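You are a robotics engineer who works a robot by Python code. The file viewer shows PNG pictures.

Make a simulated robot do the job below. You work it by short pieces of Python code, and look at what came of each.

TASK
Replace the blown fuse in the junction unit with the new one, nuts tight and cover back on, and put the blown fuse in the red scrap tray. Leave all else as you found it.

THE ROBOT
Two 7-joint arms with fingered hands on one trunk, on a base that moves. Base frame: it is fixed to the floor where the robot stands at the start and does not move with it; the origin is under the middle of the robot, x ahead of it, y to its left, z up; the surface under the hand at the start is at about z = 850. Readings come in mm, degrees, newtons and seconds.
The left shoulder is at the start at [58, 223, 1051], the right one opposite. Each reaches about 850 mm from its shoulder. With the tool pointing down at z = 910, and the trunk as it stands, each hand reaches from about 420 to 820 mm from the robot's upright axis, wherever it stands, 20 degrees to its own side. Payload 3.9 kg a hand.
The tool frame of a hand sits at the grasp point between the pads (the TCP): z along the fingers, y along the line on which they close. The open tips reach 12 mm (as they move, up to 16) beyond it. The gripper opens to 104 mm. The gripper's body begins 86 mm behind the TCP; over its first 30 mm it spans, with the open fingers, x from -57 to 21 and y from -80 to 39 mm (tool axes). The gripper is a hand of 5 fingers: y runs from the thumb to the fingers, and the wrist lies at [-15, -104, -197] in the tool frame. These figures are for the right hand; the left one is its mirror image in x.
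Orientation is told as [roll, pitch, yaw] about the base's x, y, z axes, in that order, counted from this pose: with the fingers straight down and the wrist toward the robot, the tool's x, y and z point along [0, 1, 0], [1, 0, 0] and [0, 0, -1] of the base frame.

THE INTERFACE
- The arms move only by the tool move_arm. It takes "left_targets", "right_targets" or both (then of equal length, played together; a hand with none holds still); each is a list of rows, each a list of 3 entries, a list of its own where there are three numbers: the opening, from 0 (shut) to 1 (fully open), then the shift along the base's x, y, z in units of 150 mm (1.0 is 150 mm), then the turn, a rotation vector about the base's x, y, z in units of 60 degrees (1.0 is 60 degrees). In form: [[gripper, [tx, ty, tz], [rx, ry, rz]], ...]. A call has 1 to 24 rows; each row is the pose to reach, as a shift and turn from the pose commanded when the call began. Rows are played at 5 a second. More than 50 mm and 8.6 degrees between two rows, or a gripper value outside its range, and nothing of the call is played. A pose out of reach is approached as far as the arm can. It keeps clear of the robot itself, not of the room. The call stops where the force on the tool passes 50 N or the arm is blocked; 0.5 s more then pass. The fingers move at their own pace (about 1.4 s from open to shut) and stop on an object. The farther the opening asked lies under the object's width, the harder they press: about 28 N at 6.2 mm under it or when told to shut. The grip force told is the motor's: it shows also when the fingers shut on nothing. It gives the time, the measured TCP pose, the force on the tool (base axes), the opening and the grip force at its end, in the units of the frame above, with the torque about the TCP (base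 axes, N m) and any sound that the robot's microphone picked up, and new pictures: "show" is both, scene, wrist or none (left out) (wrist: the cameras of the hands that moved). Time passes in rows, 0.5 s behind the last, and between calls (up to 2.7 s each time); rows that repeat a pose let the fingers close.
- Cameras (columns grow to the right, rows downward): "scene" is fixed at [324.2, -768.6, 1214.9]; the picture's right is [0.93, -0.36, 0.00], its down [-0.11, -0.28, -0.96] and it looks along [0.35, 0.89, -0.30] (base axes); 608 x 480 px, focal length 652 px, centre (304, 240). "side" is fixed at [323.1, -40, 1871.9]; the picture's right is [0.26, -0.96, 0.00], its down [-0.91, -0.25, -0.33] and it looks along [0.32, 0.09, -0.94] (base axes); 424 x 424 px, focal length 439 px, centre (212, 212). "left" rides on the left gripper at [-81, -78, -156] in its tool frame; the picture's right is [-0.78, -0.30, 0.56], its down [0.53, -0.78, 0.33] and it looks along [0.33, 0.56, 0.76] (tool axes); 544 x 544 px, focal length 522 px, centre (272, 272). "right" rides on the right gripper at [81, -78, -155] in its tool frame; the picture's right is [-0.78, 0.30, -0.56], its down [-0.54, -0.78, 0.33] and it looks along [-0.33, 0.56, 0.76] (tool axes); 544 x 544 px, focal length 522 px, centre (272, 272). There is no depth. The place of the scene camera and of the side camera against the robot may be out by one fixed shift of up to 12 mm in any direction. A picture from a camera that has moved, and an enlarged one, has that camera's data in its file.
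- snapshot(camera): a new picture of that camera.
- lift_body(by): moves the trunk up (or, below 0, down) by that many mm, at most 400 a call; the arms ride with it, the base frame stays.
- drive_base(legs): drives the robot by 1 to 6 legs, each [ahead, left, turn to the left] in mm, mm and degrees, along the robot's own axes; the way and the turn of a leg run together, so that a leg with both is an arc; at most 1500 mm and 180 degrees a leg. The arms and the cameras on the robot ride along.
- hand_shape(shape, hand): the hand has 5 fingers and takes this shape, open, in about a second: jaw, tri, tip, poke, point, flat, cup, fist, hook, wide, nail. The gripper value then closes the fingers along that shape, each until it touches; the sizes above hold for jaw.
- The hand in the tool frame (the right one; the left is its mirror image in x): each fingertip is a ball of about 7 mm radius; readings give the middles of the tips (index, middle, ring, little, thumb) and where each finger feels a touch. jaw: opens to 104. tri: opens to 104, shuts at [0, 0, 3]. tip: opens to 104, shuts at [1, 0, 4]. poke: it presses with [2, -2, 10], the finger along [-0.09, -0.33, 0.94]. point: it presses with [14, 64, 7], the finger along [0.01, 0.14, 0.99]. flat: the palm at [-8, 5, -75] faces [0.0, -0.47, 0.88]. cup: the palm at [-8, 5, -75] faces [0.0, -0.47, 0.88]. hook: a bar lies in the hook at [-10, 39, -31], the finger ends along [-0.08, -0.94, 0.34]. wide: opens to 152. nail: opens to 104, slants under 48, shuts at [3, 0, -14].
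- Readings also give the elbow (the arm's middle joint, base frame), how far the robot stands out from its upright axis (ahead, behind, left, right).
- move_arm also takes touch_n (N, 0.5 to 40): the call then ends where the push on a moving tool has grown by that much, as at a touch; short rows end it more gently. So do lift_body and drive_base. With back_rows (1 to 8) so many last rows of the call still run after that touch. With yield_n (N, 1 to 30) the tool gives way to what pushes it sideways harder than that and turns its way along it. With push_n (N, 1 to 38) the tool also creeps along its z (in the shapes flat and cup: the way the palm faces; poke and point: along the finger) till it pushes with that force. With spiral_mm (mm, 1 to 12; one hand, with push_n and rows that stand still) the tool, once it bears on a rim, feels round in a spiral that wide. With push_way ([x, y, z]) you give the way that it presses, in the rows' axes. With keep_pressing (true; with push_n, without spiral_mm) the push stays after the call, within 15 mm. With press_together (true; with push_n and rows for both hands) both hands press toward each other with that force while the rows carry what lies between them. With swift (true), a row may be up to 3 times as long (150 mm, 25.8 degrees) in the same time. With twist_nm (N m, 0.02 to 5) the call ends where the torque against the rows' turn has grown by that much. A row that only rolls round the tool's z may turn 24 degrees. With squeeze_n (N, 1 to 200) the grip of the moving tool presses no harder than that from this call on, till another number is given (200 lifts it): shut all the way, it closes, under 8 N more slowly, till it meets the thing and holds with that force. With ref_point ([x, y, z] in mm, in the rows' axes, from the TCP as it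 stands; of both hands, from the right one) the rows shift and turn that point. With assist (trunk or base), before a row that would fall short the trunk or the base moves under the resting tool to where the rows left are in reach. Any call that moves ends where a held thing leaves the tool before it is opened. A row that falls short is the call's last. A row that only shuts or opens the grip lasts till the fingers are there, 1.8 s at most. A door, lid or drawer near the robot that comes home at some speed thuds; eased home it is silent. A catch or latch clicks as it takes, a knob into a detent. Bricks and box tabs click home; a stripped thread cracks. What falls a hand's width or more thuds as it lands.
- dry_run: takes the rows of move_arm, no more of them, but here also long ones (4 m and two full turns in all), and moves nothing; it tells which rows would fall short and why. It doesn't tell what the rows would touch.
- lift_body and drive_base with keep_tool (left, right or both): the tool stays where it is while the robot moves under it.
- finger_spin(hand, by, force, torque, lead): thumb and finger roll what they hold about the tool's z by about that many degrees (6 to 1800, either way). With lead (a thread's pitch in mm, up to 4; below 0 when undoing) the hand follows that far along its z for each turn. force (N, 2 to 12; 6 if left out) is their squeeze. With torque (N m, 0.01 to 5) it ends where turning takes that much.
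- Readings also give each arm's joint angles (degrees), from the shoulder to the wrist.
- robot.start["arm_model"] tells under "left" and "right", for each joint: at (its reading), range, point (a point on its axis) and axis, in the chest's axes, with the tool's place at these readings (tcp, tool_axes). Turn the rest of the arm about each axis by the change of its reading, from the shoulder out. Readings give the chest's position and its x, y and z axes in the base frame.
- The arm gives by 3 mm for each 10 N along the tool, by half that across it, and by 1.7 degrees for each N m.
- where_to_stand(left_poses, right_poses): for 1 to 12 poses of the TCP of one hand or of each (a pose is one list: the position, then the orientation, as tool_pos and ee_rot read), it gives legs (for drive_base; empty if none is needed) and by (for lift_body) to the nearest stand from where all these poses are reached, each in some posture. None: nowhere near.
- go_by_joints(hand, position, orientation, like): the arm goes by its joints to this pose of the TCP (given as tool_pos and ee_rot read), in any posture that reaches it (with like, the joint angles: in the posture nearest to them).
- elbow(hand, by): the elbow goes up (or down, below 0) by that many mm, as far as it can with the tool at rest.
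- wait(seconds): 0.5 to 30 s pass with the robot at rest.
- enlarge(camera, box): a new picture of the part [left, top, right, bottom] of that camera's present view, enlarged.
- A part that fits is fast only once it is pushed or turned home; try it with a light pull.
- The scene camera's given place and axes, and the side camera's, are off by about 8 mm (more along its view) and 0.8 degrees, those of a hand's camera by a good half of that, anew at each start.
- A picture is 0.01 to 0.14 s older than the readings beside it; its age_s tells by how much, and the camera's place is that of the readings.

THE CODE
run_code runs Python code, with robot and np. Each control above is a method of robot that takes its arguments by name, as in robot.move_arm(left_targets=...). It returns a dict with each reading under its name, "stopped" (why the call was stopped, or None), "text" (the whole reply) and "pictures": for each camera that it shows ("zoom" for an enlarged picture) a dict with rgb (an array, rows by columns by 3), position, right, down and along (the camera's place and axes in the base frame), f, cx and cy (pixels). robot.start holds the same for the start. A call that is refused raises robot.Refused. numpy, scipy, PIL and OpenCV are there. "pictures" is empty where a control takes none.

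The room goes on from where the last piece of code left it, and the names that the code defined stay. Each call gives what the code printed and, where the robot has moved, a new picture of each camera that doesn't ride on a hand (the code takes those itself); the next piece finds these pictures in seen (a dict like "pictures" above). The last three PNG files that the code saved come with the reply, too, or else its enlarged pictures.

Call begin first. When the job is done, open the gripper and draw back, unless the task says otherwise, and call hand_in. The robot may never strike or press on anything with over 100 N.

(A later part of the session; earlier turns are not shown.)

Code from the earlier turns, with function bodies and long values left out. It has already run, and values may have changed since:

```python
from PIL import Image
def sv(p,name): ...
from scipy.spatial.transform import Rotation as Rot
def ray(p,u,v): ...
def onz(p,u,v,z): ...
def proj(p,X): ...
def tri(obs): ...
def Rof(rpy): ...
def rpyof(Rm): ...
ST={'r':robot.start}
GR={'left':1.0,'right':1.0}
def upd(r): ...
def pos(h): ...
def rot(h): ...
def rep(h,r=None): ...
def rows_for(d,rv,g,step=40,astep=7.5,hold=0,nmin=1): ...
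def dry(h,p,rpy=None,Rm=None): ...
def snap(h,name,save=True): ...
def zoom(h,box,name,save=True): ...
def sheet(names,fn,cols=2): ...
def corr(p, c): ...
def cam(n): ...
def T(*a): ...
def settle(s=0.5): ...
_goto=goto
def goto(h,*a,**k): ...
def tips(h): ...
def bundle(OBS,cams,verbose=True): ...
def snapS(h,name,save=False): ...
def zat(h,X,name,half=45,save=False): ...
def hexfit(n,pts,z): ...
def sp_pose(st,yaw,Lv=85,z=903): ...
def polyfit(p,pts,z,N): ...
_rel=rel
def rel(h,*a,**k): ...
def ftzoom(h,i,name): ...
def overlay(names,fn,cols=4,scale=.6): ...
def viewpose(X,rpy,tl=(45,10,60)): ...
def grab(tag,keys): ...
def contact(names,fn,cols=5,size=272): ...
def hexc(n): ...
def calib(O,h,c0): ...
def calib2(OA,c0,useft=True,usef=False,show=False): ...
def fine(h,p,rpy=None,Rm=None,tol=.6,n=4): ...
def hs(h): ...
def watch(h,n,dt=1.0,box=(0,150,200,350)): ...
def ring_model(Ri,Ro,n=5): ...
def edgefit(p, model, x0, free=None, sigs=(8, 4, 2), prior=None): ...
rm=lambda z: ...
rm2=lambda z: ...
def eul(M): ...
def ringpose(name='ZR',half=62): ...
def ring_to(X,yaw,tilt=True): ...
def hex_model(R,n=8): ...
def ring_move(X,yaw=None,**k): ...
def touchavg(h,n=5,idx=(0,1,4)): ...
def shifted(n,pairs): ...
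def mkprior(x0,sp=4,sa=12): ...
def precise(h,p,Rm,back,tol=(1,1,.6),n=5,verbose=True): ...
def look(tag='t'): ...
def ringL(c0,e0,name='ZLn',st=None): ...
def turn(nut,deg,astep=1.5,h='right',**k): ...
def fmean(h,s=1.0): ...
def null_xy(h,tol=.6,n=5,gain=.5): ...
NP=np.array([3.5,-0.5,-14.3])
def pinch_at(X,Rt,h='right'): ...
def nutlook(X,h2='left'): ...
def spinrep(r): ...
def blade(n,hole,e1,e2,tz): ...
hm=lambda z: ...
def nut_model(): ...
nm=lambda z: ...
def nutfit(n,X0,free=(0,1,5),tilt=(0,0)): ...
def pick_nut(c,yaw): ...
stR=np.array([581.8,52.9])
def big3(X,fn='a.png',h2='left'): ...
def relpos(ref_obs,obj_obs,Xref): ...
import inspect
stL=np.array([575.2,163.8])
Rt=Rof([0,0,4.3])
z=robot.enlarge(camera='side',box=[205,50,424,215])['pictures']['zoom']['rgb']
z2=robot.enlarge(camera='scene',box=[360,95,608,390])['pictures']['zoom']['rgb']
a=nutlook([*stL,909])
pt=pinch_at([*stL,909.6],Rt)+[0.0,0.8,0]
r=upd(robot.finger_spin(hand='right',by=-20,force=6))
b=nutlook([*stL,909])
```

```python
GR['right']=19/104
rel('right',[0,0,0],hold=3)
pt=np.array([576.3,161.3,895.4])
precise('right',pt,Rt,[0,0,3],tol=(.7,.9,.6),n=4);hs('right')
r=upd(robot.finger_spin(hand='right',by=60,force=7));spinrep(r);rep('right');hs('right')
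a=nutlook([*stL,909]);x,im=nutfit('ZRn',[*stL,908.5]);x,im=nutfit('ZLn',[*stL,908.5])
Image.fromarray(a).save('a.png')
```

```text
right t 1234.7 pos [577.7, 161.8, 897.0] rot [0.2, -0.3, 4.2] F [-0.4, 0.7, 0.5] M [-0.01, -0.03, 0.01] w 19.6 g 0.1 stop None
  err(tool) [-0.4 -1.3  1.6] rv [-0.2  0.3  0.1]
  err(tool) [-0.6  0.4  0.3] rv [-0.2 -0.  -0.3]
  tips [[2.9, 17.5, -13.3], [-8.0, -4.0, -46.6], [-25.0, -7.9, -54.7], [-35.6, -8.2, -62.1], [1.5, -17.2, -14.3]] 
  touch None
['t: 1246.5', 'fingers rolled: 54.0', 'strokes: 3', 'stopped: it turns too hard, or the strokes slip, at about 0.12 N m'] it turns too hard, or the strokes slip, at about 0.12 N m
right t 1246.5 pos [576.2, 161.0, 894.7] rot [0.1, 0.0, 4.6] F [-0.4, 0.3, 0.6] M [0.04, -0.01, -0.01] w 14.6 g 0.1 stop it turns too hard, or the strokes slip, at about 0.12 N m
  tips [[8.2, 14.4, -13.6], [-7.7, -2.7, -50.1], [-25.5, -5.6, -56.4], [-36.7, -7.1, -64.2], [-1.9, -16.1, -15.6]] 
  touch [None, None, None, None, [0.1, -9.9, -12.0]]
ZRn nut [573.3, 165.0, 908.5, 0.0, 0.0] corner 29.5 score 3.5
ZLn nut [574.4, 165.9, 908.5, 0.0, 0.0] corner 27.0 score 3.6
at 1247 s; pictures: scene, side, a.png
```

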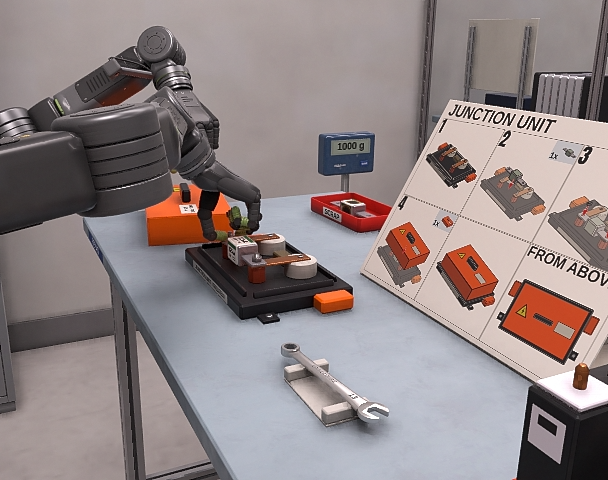

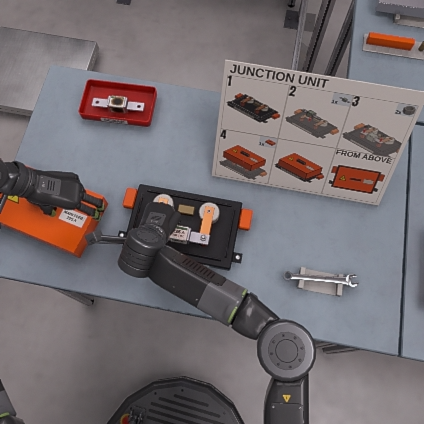

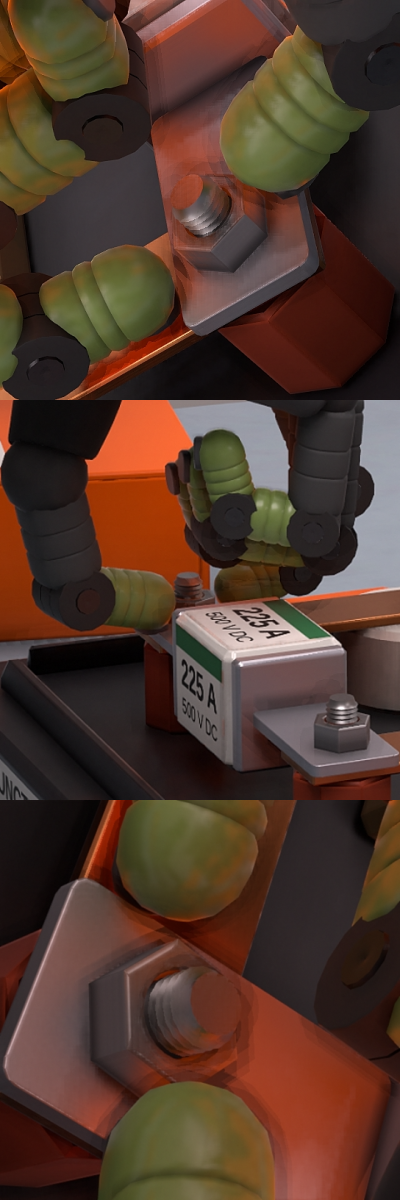

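```python
r=upd(robot.finger_spin(hand='right',by=60,force=12,torque=0.35));spinrep(r);rep('right');hs('right')
a=nutlook([*stL,909]);x,im=nutfit('ZRn',[*stL,908.5]);x,im=nutfit('ZLn',[*stL,908.5])
Image.fromarray(a).save('a.png')
```

```text
['t: 1303.4', 'fingers rolled: 55.0', 'strokes: 4', 'stopped: it turns too hard, or the strokes slip, at about 0.14 N m'] it turns too hard, or the strokes slip, at about 0.14 N m
right t 1303.4 pos [578.6, 162.3, 899.1] rot [0.1, -0.3, 24.6] F [-0.3, 0.4, 0.3] M [0.0, 0.0, 0.04] w 31.1 g 0.0 stop it turns too hard, or the strokes slip, at about 0.14 N m
  tips [[2.2, 22.3, -12.8], [-8.9, -3.5, -47.3], [-25.7, -7.2, -55.2], [-34.7, -8.5, -62.3], [1.9, -23.2, -14.7]] 
  touch None
ZRn nut [574.1, 164.6, 908.5, 0.0, 0.0] corner 41.6 score 3.7
ZLn nut [574.2, 166.1, 908.5, 0.0, 0.0] corner 40.0 score 3.6
at 1303 s; pictures: scene, side, a.png
```

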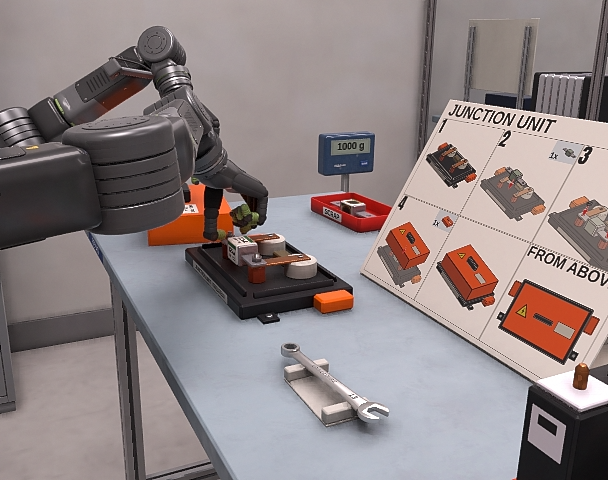

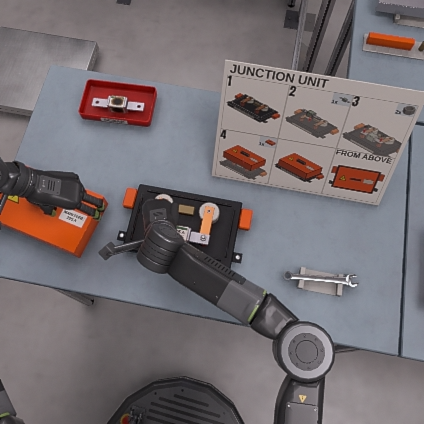

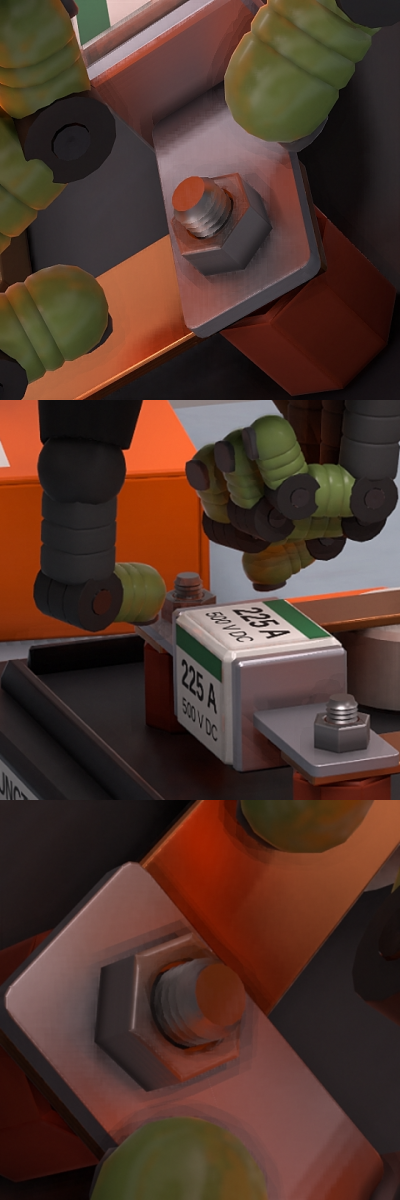

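```python
GR['right']=22/104
goto('right',[576.3,161.3,899],Rm=Rt,step=2,astep=5,touch_n=3,hold=2)
GR['right']=19/104
rel('right',[0,0,0],hold=3)
pt=np.array([576.3,161.3,895.4])
precise('right',pt,Rt,[0,0,3],tol=(.7,.9,.6),n=4);hs('right')
for i in range(2):
    r=upd(robot.finger_spin(hand='right',by=60,force=7));spinrep(r);rep('right')
    a=nutlook([*stL,909]);x,im=nutfit('ZLn',[*stL,908.5])
GR['right']=26/104
rel('right',[0,0,0],hold=3)
rel('right',[0,0,70],step=10,hold=1)
Image.fromarray(a).save('a.png')
```

```text
right t 1305.7 pos [575.5, 159.8, 898.1] rot [-0.2, 0.3, 4.4] F [0.0, -0.7, -1.0] M [-0.02, 0.02, -0.04] w 23.1 g 0.3 stop None
right t 1306.7 pos [575.3, 160.0, 898.0] rot [-0.2, 0.3, 4.4] F [-0.3, 1.1, 0.3] M [-0.01, -0.03, 0.0] w 18.2 g 0.0 stop None
  err(tool) [1.2 1.1 2.6] rv [ 0.2 -0.3 -0.1]
  err(tool) [-0.8  0.8  3.1] rv [-0.2 -0.2 -0.2]
  err(tool) [ 0.8 -0.6 -0.9] rv [0.1 0.2 0.4]
  err(tool) [-0.   0.6  1.3] rv [ 0.  -0.2 -0.1]
  tips [[3.3, 16.7, -13.1], [-8.9, -3.5, -47.3], [-25.7, -7.2, -55.2], [-35.6, -8.5, -62.4], [1.7, -16.7, -15.4]] 
  touch None
['t: 1323.5', 'fingers rolled: 58.0', 'strokes: 4'] None
right t 1323.5 pos [574.8, 161.5, 895.9] rot [0.0, 0.2, 4.4] F [-0.7, 0.2, -0.4] M [0.04, 0.02, 0.0] w 15.9 g 0.0 stop None
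ZLn nut [574.2, 166.1, 908.5, 0.0, 0.0] corner 37.3 score 3.4
['t: 1334.6', 'fingers rolled: 62.0', 'strokes: 4'] None
right t 1334.6 pos [574.8, 161.5, 895.9] rot [0.0, 0.2, 4.4] F [-0.6, 0.2, -0.4] M [0.05, 0.01, -0.01] w 15.8 g 0.0 stop None
ZLn nut [574.3, 166.0, 908.5, 0.0, 0.0] corner 42.4 score 3.3
right t 1335.7 pos [575.0, 161.3, 896.1] rot [0.0, 0.2, 4.4] F [-0.3, -0.5, -0.1] M [-0.01, -0.01, 0.01] w 24.7 g 0.0 stop None
right t 1337.8 pos [575.9, 161.6, 965.9] rot [0.0, 0.2, 4.4] F [0.8, 0.1, -0.9] M [0.01, -0.02, 0.01] w 24.7 g 0.0 stop None
at 1338 s; pictures: scene, side, a.png
```

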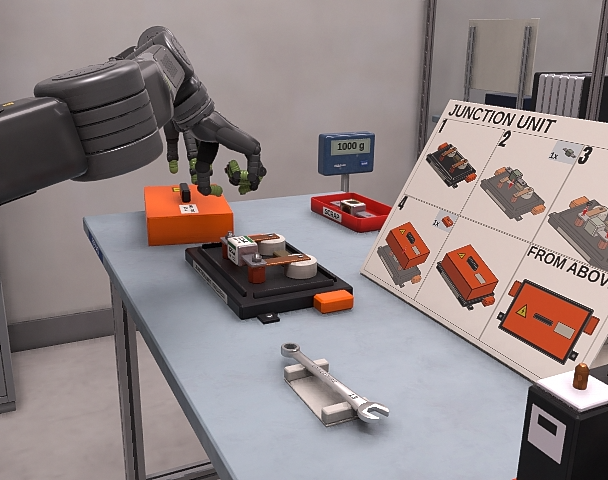

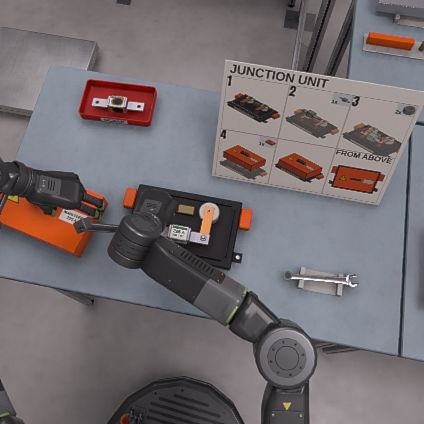

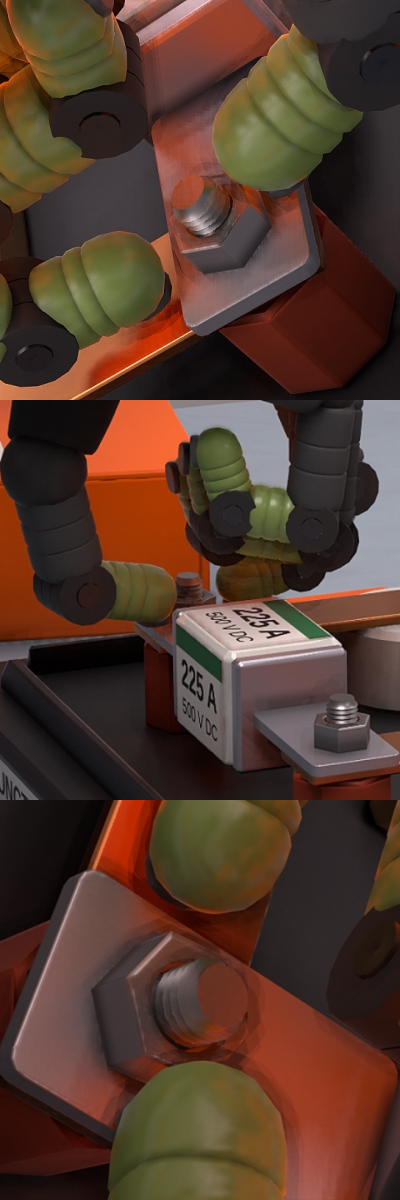

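```python
a=zat('scene',[*stL,908],'ZSa',14)['rgb'];b=zat('scene',[*stR,908],'ZSb',15.8)['rgb'];c=zat('left',[*stL,906],'ZLn',32)['rgb']
print(a.shape,b.shape,c.shape)
Image.fromarray(np.hstack([a,b])).save('a.png');Image.fromarray(c).save('b.png')
x,im=nutfit('ZLn',[*stL,908.5],free=(0,1,2,5))
```

```text
(480, 608, 3) (480, 608, 3) (544, 544, 3)
ZLn nut [574.8, 165.1, 907.7, 0.0, 0.0] corner 40.6 score 4.1
at 1338 s; pictures: a.png, b.png
```

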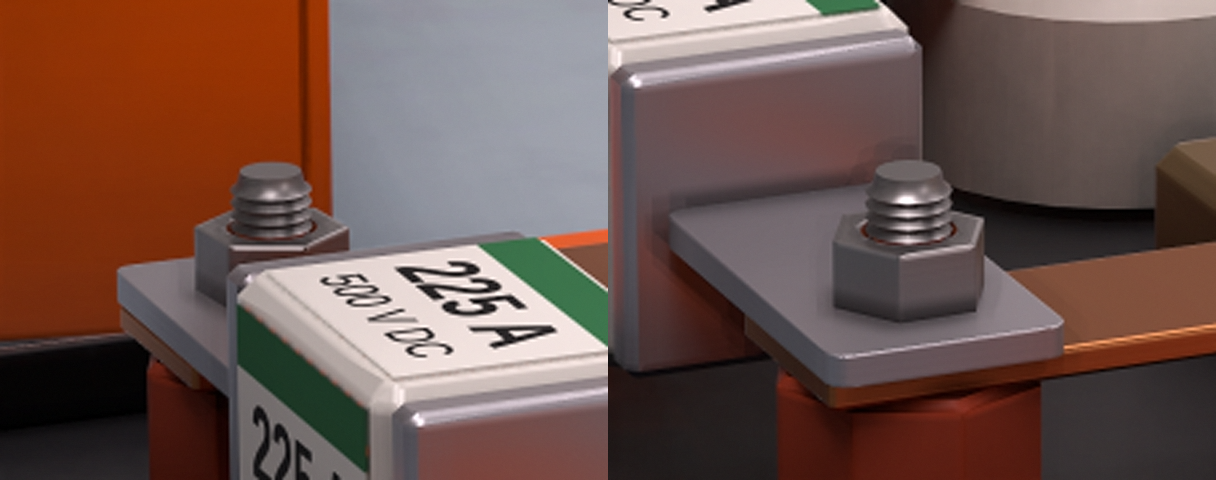

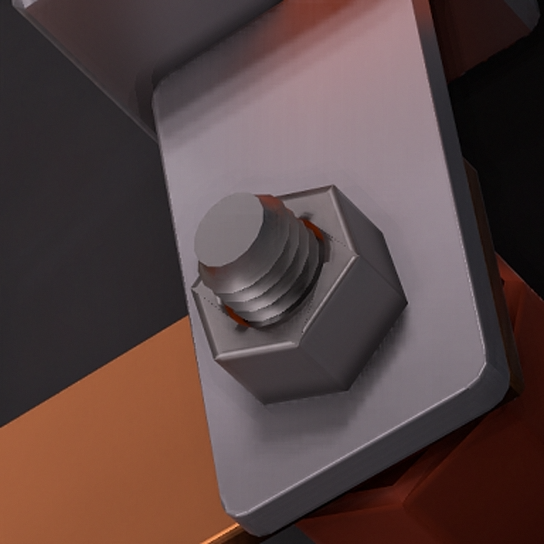

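```python
goto('right',[560,-200,985],Rm=Rof([0,0,5]),step=30,hold=1)
goto('right',[575,-290,950],Rm=Rof([0,0,10]),step=20,hold=1)
settle()
p=snap('right','R1') if False else None
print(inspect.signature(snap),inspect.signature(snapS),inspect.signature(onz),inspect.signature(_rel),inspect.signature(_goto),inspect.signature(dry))
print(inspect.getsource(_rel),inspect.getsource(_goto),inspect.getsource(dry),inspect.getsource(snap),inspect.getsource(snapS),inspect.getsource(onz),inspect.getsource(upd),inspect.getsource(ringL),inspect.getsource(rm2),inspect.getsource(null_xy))
```

```text
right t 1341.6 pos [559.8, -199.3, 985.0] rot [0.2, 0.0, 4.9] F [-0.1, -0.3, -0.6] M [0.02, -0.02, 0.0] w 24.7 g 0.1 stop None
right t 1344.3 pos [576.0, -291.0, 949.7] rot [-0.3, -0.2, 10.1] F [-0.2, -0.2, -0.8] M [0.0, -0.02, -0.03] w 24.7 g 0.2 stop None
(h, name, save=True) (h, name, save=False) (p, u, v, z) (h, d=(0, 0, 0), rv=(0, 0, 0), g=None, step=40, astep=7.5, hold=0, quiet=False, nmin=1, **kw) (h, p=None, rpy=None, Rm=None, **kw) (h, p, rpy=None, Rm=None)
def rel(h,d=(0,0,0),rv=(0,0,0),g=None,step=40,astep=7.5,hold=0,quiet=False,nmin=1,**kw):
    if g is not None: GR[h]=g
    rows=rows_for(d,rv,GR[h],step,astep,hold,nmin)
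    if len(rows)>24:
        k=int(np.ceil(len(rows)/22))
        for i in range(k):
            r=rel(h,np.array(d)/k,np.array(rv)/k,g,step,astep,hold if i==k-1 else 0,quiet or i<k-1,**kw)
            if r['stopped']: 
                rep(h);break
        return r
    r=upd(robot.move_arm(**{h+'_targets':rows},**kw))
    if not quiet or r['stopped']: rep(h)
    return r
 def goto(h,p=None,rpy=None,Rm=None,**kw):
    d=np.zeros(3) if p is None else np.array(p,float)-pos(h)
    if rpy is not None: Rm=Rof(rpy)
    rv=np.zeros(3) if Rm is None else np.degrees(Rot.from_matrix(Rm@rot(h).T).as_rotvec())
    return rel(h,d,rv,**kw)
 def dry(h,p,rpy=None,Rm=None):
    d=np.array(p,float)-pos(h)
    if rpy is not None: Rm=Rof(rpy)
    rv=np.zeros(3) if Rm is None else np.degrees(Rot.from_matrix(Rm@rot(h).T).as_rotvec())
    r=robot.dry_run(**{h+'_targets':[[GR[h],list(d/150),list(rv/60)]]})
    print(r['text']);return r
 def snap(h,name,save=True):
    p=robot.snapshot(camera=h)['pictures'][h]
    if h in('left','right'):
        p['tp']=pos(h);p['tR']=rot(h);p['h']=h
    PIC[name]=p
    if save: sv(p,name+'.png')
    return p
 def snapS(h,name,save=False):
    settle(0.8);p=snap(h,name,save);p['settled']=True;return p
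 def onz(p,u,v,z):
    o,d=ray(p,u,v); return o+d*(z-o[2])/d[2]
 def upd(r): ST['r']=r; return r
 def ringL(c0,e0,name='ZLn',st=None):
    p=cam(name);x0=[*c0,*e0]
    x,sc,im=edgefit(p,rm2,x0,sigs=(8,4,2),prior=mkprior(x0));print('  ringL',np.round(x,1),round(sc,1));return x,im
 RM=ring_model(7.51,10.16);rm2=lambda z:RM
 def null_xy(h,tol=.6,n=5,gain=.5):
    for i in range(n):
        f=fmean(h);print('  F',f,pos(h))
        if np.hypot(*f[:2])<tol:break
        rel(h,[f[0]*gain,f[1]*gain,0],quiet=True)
at 1345 s; pictures: scene, side
```

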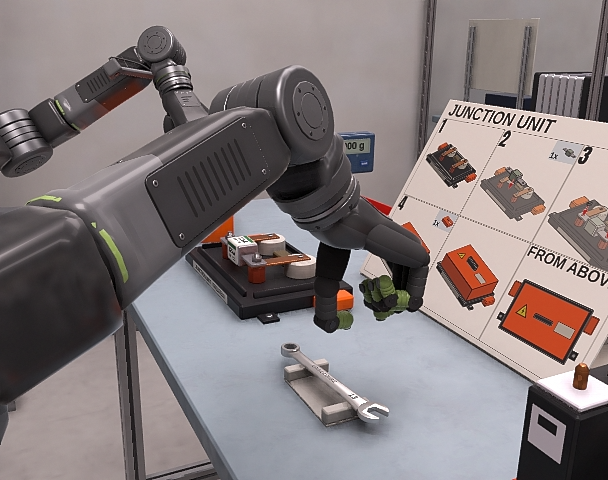

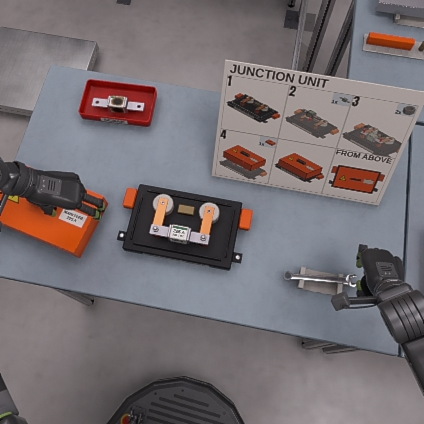

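```python
goto('right',[545,-280,960],Rm=Rof([0,0,10]),step=20,hold=1)
snapS('right','R1',True)
z=zat('scene',[570,-240,865],'ZSn',65);sv(z,'b.png')
z=zat('side',[570,-240,865],'ZTn',50);sv(z,'c.png')
```

```text
right t 1346.0 pos [543.8, -279.8, 961.2] rot [0.0, 0.1, 10.0] F [-0.4, 0.5, 0.3] M [0.0, -0.01, 0.01] w 24.7 g 0.1 stop None
at 1347 s; pictures: scene, side, R1.png, b.png, c.png
```

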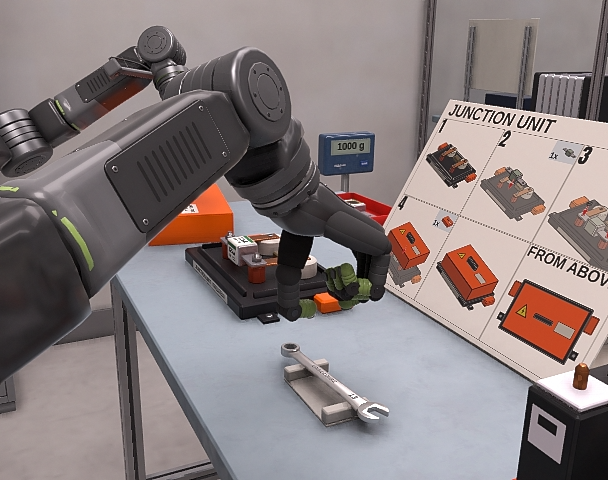

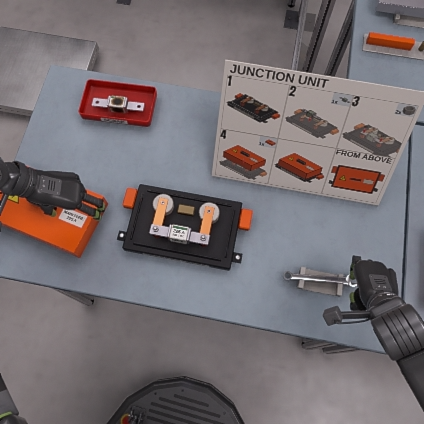

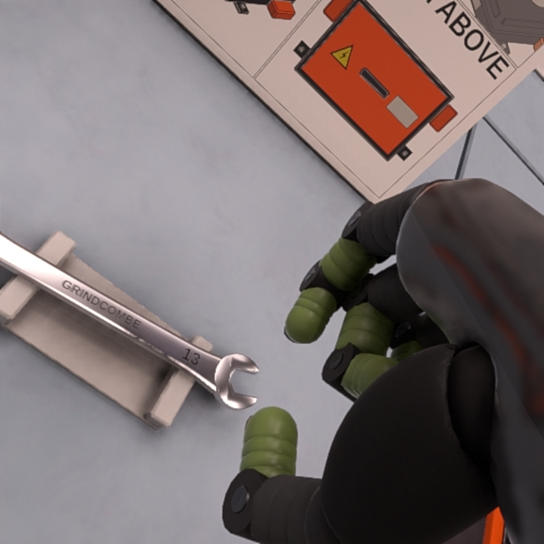

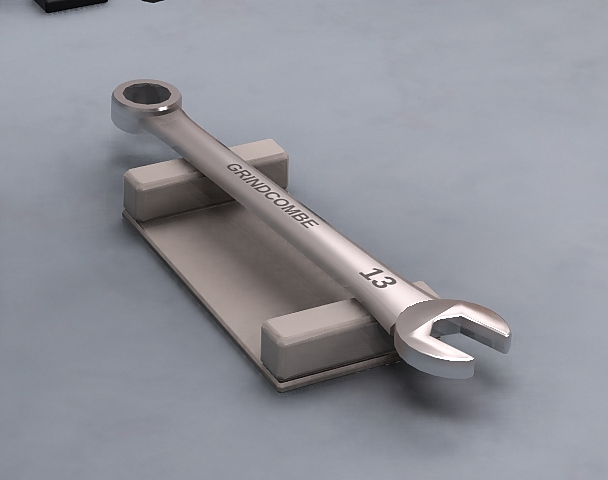

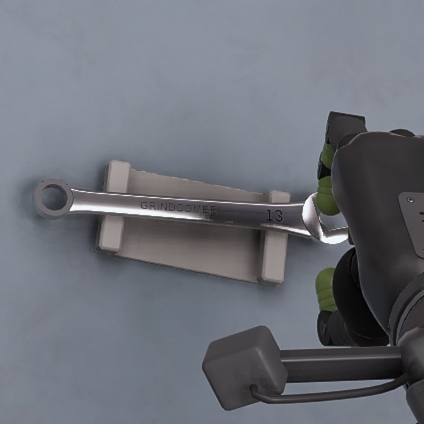

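```python
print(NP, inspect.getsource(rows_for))
Rz=lambda a:Rot.from_euler('z',a,degrees=True).as_matrix()
Rx=lambda a:Rot.from_euler('x',a,degrees=True).as_matrix()
LY,RY,RLEAN,LL=-25,18,15,142
def sp_poses(C,az):
    C=np.array(C,float)
    RL=Rz(az+LY)@Rof([0,0,0]);RR=Rz(az+RY)@Rx(RLEAN)@Rof([0,0,0])
    pL=pinch_at(C+[0,0,4],RL,'left');pR=pinch_at(C+Rz(az)@np.array([0,-LL,0])+[0,0,-10.2],RR,'right')
    return pL,RL,pR,RR
def rvof(h,Rm): return np.degrees(Rot.from_matrix(Rm@rot(h).T).as_rotvec())
def dry2(pl):
    L=[[GR['left'],list((p[0]-pos('left'))/150),list(rvof('left',p[1])/60)] for p in pl]
    R_=[[GR['right'],list((p[2]-pos('right'))/150),list(rvof('right',p[3])/60)] for p in pl]
    r=robot.dry_run(left_targets=L,right_targets=R_);print(r['text']);return r
P=sp_poses([555,-158,869],11);print(P[0],P[2],rpyof(P[1]),rpyof(P[3]),P[3][:,2])
dry2([sp_poses([555,-158,960],11),sp_poses([555,-158,869],11),sp_poses([555,-158,940],11),sp_poses([582,53,940],6),sp_poses([582,53,906],6),sp_poses([582,53,906],-40),sp_poses([582,53,945],-40),sp_poses([575,164,945],-49),sp_poses([575,164,906],-49),sp_poses([575,164,906],-75)])
print(ST['r']['text'])
```

```text
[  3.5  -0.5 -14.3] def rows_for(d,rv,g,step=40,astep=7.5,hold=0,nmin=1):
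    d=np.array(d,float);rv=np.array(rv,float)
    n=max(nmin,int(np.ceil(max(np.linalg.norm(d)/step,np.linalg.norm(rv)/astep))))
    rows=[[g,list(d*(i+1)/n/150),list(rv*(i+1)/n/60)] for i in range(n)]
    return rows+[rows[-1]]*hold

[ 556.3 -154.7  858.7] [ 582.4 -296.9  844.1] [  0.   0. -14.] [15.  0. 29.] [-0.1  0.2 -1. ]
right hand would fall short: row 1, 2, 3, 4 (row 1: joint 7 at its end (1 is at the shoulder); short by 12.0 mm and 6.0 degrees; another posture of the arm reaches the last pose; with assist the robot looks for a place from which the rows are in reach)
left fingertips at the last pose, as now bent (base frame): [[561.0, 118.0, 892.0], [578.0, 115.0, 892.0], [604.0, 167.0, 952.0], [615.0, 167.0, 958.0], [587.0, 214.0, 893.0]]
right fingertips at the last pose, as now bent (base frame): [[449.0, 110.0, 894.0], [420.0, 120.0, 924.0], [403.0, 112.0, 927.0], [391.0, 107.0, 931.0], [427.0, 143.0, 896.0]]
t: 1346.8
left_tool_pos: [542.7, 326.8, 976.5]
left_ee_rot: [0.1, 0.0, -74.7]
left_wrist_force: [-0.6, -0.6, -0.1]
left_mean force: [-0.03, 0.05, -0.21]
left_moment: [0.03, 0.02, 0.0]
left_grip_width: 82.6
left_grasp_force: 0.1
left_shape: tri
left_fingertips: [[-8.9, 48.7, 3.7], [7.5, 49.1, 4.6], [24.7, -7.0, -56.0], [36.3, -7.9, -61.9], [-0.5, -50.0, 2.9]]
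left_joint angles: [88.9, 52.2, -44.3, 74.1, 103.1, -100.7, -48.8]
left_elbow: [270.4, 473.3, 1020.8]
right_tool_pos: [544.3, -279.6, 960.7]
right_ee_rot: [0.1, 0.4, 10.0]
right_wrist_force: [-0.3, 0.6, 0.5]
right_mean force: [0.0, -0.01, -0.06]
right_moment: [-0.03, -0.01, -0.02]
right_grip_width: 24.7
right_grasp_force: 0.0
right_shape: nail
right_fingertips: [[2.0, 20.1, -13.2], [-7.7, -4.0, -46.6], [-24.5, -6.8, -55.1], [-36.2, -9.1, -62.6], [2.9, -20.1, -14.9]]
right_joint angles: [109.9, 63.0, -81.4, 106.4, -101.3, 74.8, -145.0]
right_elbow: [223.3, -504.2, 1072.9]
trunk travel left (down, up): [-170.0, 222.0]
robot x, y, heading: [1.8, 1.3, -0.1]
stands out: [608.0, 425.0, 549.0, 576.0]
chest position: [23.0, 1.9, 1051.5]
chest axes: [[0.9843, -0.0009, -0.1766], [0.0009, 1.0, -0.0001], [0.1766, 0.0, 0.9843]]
at 1347 s; pictures: scene, side
```

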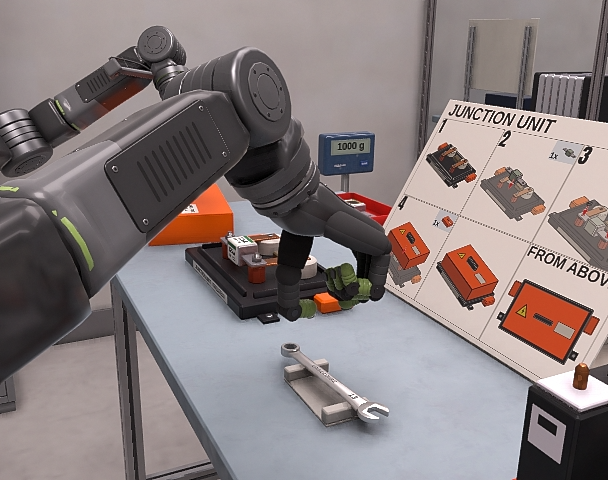

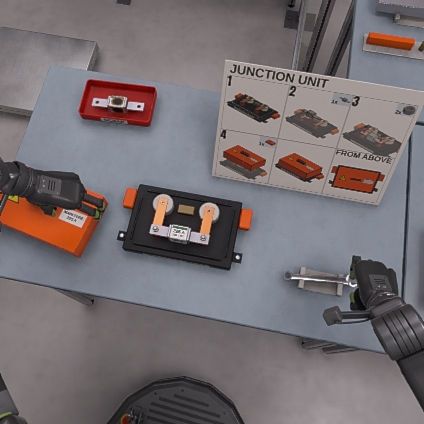

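```python
path=lambda:[sp_poses([555,-158,960],11),sp_poses([555,-158,869],11),sp_poses([555,-158,940],11),sp_poses([582,53,940],6),sp_poses([582,53,906],6),sp_poses([582,53,906],-40),sp_poses([582,53,945],-40),sp_poses([575,164,945],-49),sp_poses([575,164,906],-49),sp_poses([575,164,906],-75)]
for LY,RY,RLEAN in [(-25,0,20),(-25,0,15),(-25,5,15),(-25,0,10),(-15,0,15),(-25,0,25)]:
    print(LY,RY,RLEAN)
    L=[[GR['left'],list((p[0]-pos('left'))/150),list(rvof('left',p[1])/60)] for p in path()]
    R_=[[GR['right'],list((p[2]-pos('right'))/150),list(rvof('right',p[3])/60)] for p in path()]
    r=robot.dry_run(left_targets=L,right_targets=R_);print([l for l in r['text'].split('\n') if 'fingertips' not in l])
print({h:[(j['range']) for j in robot.start['arm_model'][h]['joints']] if 'joints' in robot.start['arm_model'][h] else robot.start['arm_model'][h] for h in ['right']})
```

```text
-25 0 20
['every row is in reach']
-25 0 15
['every row is in reach']
-25 5 15
['every row is in reach']
-25 0 10
['every row is in reach']
-15 0 15
['every row is in reach']
-25 0 25
['every row is in reach']
{'right': {'at': [102.98, 33.34, -59.52, 99.52, -116.26, 103.53, -124.53], 'range': [[-66.0, 170.0], [-23.0, 147.0], [-147.0, 147.0], [2.0, 144.0], [-164.0, 164.0], [-115.0, 115.0], [-172.0, 172.0]], 'point': [[38.1, -154.4, 0.3], [38.1, -223.9, 0.2], [118.1, -277.9, 18.7], [311.7, -389.6, 74.0], [348.9, -320.6, 134.1], [391.5, -156.0, 249.8], [431.6, -156.0, 212.1]], 'axis': [[0.0001, -1.0, -0.0008], [0.2262, 0.0008, -0.9741], [0.8138, -0.5497, 0.1886], [-0.4664, -0.4244, 0.7761], [0.2073, 0.8005, 0.5623], [-0.5649, 0.5672, -0.5993], [0.728, 0.0007, -0.6855]], 'slides': [False, False, False, False, False, False, False], 'tcp': [527.8, -140.8, 73.0], 'tool_axes': [[-0.0002, 1.0, 0.0009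], [0.9856, 0.0, 0.1689], [0.1689, 0.0009, -0.9856]]}}
at 1347 s; pictures: scene, side
```

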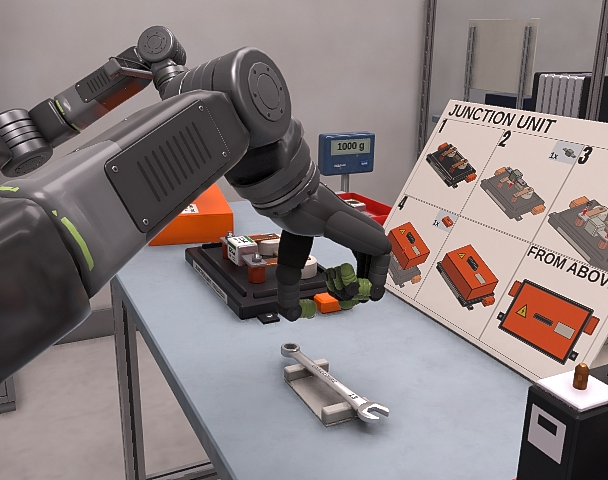

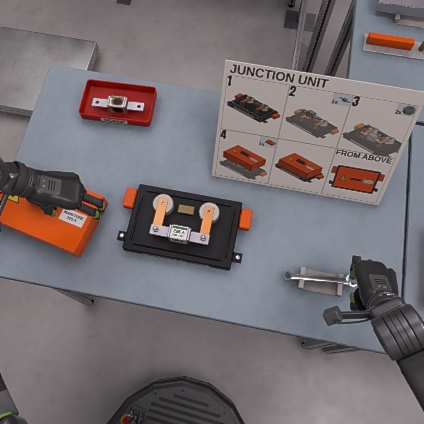

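```python
LY,RY,RLEAN,LL=-25,0,18,142
print(onz(cam('ZTn'),52,197,873),onz(cam('ZSn'),147,93,873),T(('ZTn',52,197),('ZSn',147,93)))
P=sp_poses([555,-158,869+60],11)
GR['right']=44/104
goto('right',P[2],Rm=P[3],step=15,astep=5,hold=1)
r=upd(robot.hand_shape(shape='nail',hand='left'));GR['left']=32/104
rel('left',[0,0,25],hold=3);hs('left')
goto('left',[560,100,1000],Rm=Rof([0,0,-35]),step=25,astep=5,touch_n=5)
goto('left',P[0]+[0,40,50],Rm=P[1],step=25,astep=5,touch_n=5,hold=1)
```

```text
[ 555.  -153.2  872. ] [[0.3, -0.6], [-1.1, 0.5]]
[ 554.4 -153.   873. ] [ 554.7 -155.   873. ] [ 555.  -153.2  872. ]
right t 1348.8 pos [582.3, -295.8, 904.8] rot [18.4, -0.2, 10.7] F [0.8, 0.1, -0.9] M [0.02, -0.03, 0.02] w 42.8 g 0.1 stop None
left t 1351.8 pos [541.9, 329.5, 1002.0] rot [0.1, 0.0, -74.7] F [-0.6, -0.3, 0.4] M [-0.02, 0.01, -0.01] w 32.9 g 0.0 stop None
  tips [[-1.3, 23.6, -14.2], [9.0, -4.4, -46.9], [24.4, -6.9, -55.3], [36.5, -7.8, -60.7], [-1.3, -24.2, -14.6]] 
  touch None
left t 1362.7 pos [559.3, 99.0, 998.8] rot [0.0, 0.1, -35.2] F [0.4, 0.1, 0.5] M [0.02, 0.01, -0.02] w 32.6 g 0.2 stop None
left t 1372.4 pos [556.8, -116.5, 968.7] rot [0.2, -0.3, -13.8] F [0.1, -0.8, 0.0] M [0.0, -0.03, -0.01] w 32.6 g 0.2 stop None
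at 1372 s; pictures: scene, side
```

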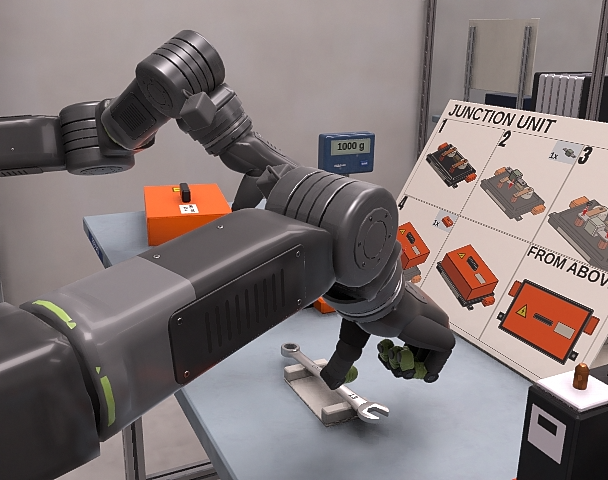

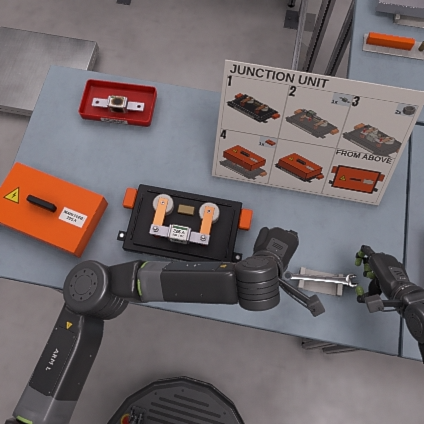

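```python
P=sp_poses([555,-154,869+30],11)
goto('left',P[0]+[0,0,20],Rm=P[1],step=12,astep=5,touch_n=4,hold=1)
goto('left',P[0],Rm=P[1],step=6,astep=5,touch_n=3,hold=1)
goto('right',P[2]+[0,0,5],Rm=P[3],step=6,astep=5,touch_n=3,hold=1)
settle()
a=zat('left',[555,-154,880],'ZLn',90)['rgb'];b=zat('right',[582,-294,880],'ZRn',110)['rgb']
Image.fromarray(np.hstack([a,b])).save('a.png')
snap('left','L1');
z=zat('scene',[570,-240,875],'ZSn',75);sv(z,'b.png')
```

```text
left t 1376.6 pos [557.2, -148.9, 909.1] rot [-0.1, 0.4, -14.0] F [0.6, 0.5, -0.1] M [0.03, 0.0, 0.0] w 32.6 g 0.1 stop None
left t 1378.7 pos [555.3, -150.5, 889.5] rot [-0.1, -0.1, -13.9] F [-0.5, 0.1, 0.0] M [0.0, 0.0, -0.01] w 32.6 g 0.0 stop None
right t 1381.4 pos [582.4, -291.9, 880.5] rot [17.9, 0.1, 11.1] F [-0.1, 1.2, 0.2] M [0.04, -0.01, -0.01] w 42.8 g 0.0 stop None
at 1382 s; pictures: scene, side, a.png, L1.png, b.png
```

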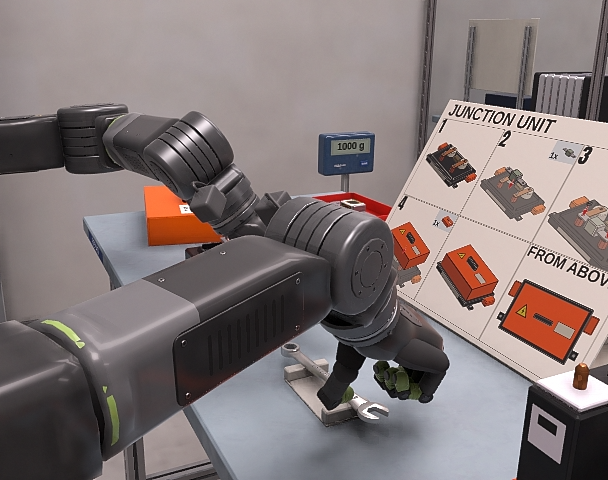

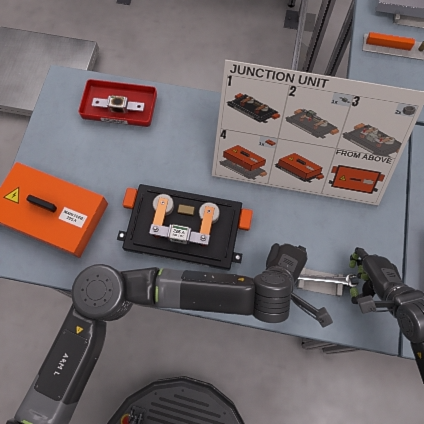

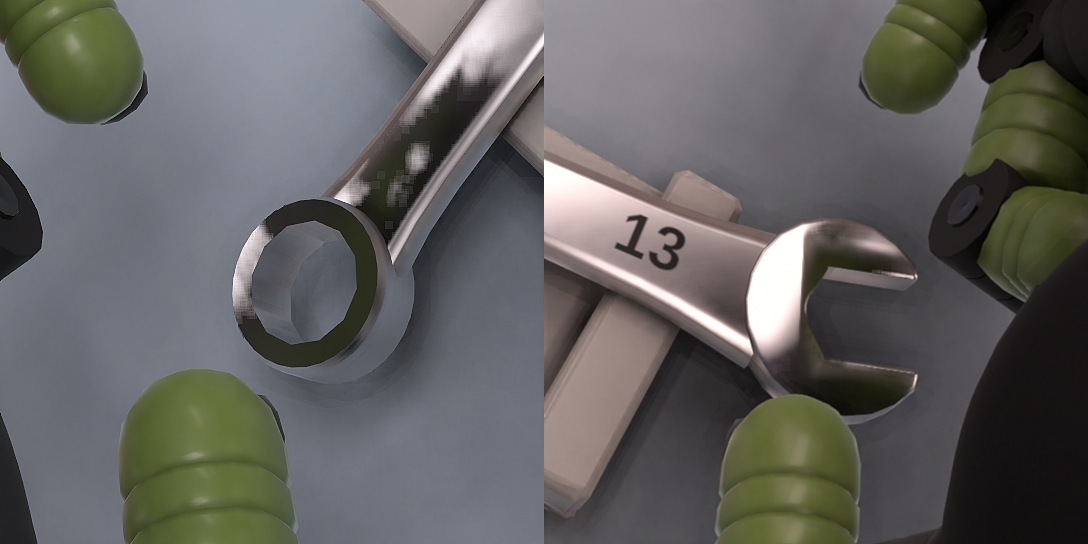

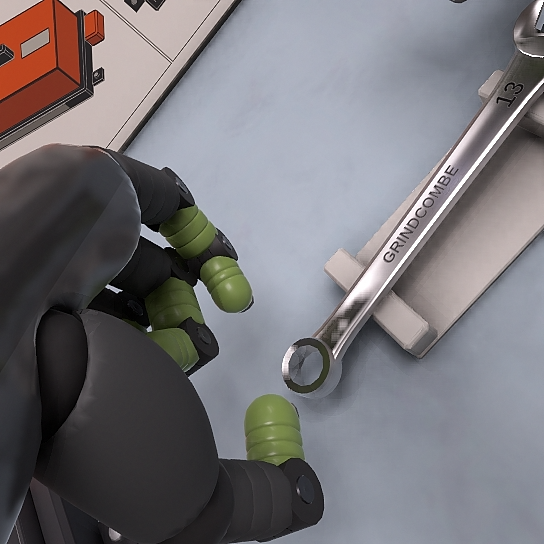

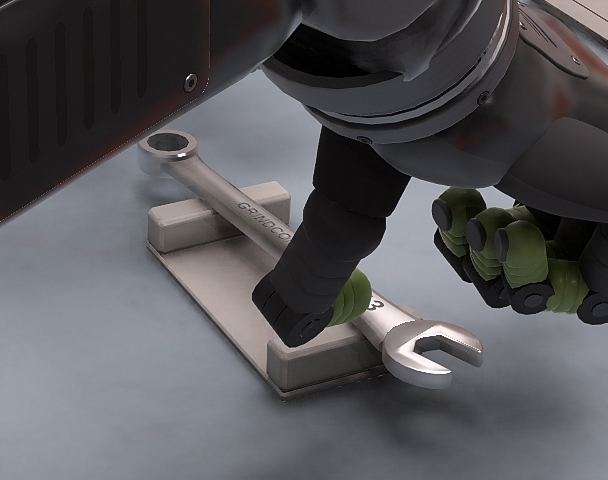

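```python
print(onz(cam('ZLn'),307,282,873.3), T(('ZLn',307,282),('ZSn',168,142)))
x,im=ringL([555,-154,873.3],[0,0,11])
pr=cam('ZRn')
pts={k:onz(pr,*v) for k,v in dict(throat=(264,312,873),back=(204,302,873),t1=(372,276,873),t2=(372,376,873),m13=(106,242,872),ribA=(194,205,867.5),ribB=(28,497,867.5)).items()}
C0=np.array([x[0],x[1],869.3])
for k,v in pts.items(): print(k,v,Rz(-11)@(v-C0))
print(T(('ZRn',372,276),('ZSn',483,347)),T(('ZRn',372,376),('ZSn',451,370)))
Image.fromarray(im).save('a.png')
```

```text
[ 555.  -154.6  872.6] [[0.5, 0.6], [0.3, -0.0]]
[ 554.8 -154.8  873.3] [ 555.  -154.6  872.6]
  ringL [ 554.9 -154.6  873.8    0.4    1.1   10.8] 4.8
throat [ 579.4 -296.2  873. ] [  -2.9 -143.7    3.7]
back [ 575.6 -288.   873. ] [  -5.1 -135.     3.7]
t1 [ 593.7 -307.6  873. ] [   8.9 -157.6    3.7]
t2 [ 580.4 -314.2  873. ] [  -5.4 -161.6    3.7]
m13 [ 575.4 -271.7  872. ] [  -2.2 -118.8    2.7]
ribA [ 589.9 -279.5  867.5] [  10.5 -129.3   -1.8]
ribB [ 542.  -281.8  867.5] [ -36.9 -122.5   -1.8]
[ 595.6 -308.2  870.5] [[2.6, -2.9], [-1.8, 1.2]]
[ 582.  -314.9  870.2] [[1.5, -1.6], [-1.0, 0.7]]
[ 595.6 -308.2  870.5] [ 582.  -314.9  870.2]
at 1382 s; pictures: a.png
```

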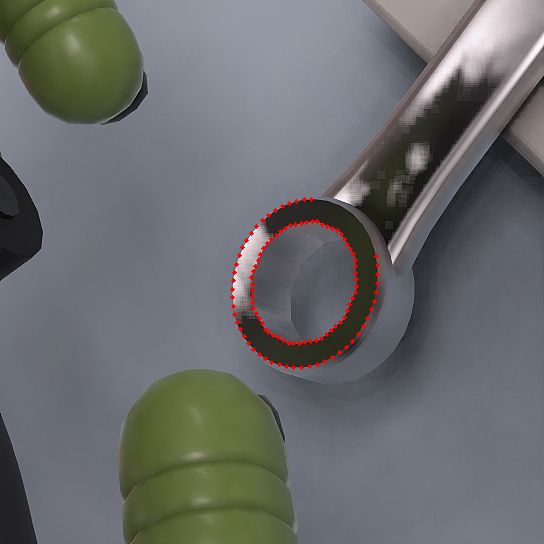

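```python
LL=139.5
C0=np.array([555,-154.6,869.1]);AZ=10.3
P=sp_poses(C0,AZ)
pL=P[0]+[0,0,-1.5];print(pL)
goto('left',pL+[0,0,5],Rm=P[1],step=4,touch_n=2.5,hold=1)
precise('left',pL,P[1],[0,0,4],tol=(.6,.9,.7),n=5);hs('left');rep('left')
a=zat('left',C0,'ZLn',70)['rgb'];b=zat('scene',C0,'ZSn',35)['rgb']
Image.fromarray(np.hstack([a,np.pad(b,((0,64),(0,0),(0,0)))])).save('a.png')
x,im=ringL([555,-154.6,873.3],[0,0,11])
tl=np.array(ST['r']['left_fingertips']);print(pos('left')+tl[[0,4]]@rot('left').T)
```

```text
[ 556.4 -151.3  857.3]
left t 1384.5 pos [556.8, -152.8, 861.1] rot [0.0, 0.1, -14.9] F [0.8, 0.0, -0.1] M [0.0, -0.01, 0.04] w 32.6 g 0.0 stop None
  err(tool) [ 1.2 -0.8  3.7] rv [-0.  -0.1  0.2]
  err(tool) [ 0.5 -0.   0.9] rv [-0.  -0.1  0.2]
  err(tool) [-2.   1.4  2.3] rv [-0.   0.3 -0.2]
  err(tool) [ 0.8 -1.7 -0.2] rv [-0.   0.3 -0.2]
  err(tool) [-0.4 -0.1 -0.3] rv [-0.2 -0.1  0.2]
  tips [[-1.3, 23.6, -14.2], [9.0, -4.4, -46.9], [24.4, -6.9, -55.3], [36.5, -7.8, -60.7], [-1.3, -24.2, -14.6]] 
  touch None
left t 1392.8 pos [556.6, -151.0, 857.0] rot [0.2, 0.2, -14.9] F [0.9, 0.4, 0.1] M [0.0, 0.01, 0.0] w 32.6 g 0.0 stop None
  ringL [ 551.9 -157.9  875.5   -3.7   -6.5   12.6] 2.1
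[[ 579.1 -158.4  871.1]
 [ 532.9 -146.1  871.7]]
at 1393 s; pictures: scene, side, a.png
```

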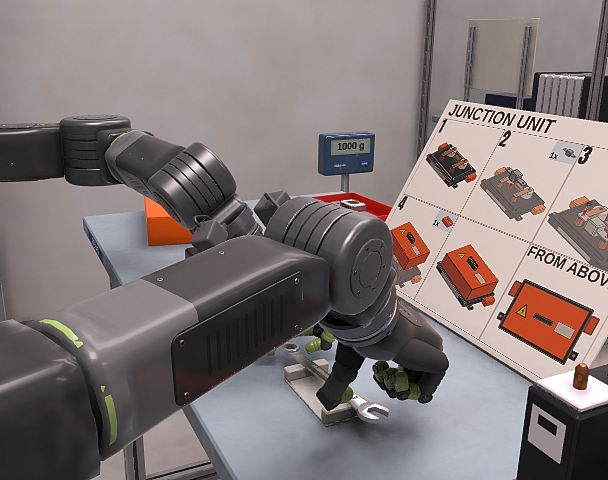

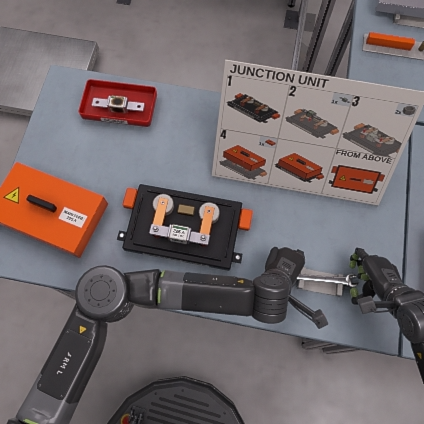

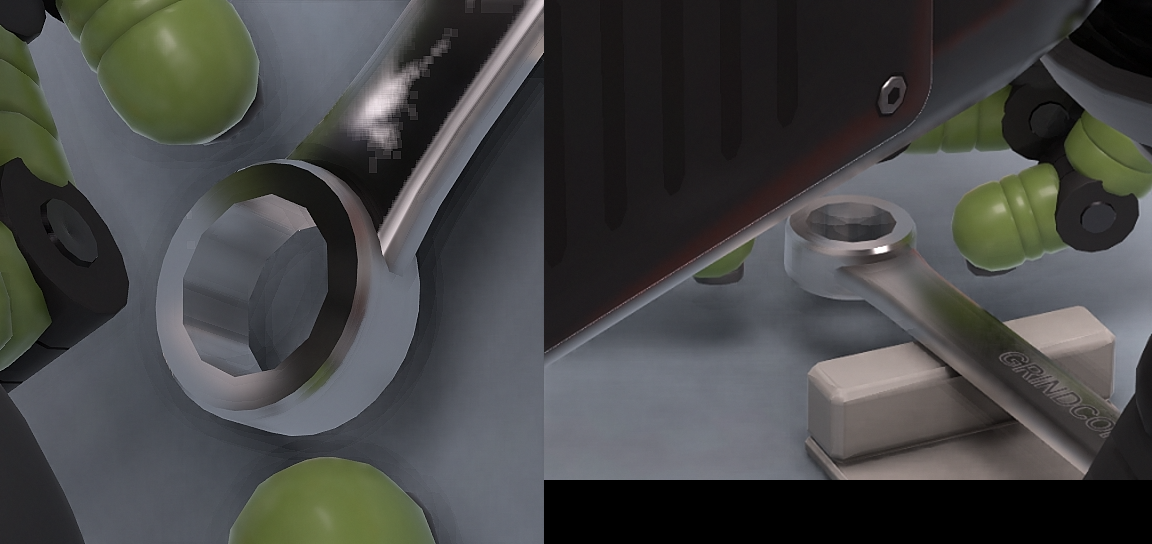

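```python
rel('left',[0,0,0],g=25/104,hold=2);hs('left')
a=zat('left',C0,'ZLn',70)['rgb']
GR['left']=0.0
r=upd(robot.move_arm(left_targets=[[0.0,[0,0,0],[0,0,0]]]*6,squeeze_n=6));rep('left');hs('left')
b=zat('left',C0,'ZLn',70)['rgb'];c=zat('scene',C0,'ZSn',35)['rgb']
Image.fromarray(np.hstack([a,b,np.pad(c,((0,64),(0,0),(0,0)))])).save('a.png')
print(fmean('left'))
```

```text
left t 1394.1 pos [556.6, -151.0, 857.1] rot [0.2, 0.2, -14.9] F [0.4, -0.5, -0.1] M [-0.04, -0.03, 0.0] w 24.7 g 0.2 stop None
  tips [[-3.3, 20.4, -13.7], [9.0, -4.4, -46.9], [24.4, -6.9, -55.3], [37.2, -8.4, -62.8], [-1.9, -19.2, -14.8]] 
  touch None
left t 1396.0 pos [556.6, -151.0, 857.0] rot [0.2, 0.2, -14.9] F [-0.1, 0.2, 0.3] M [0.0, 0.01, 0.01] w 15.7 g 5.9 stop None
  tips [[-3.1, 15.0, -14.1], [7.8, -3.3, -57.0], [25.3, -6.2, -64.0], [35.6, -6.8, -70.2], [-3.1, -16.3, -15.3]] 
  touch [[-5.2, 11.0, -12.2], None, None, None, [-4.2, -11.6, -14.5]]
[-0.2  0.  -0.1]
at 1397 s; pictures: scene, side, a.png
```

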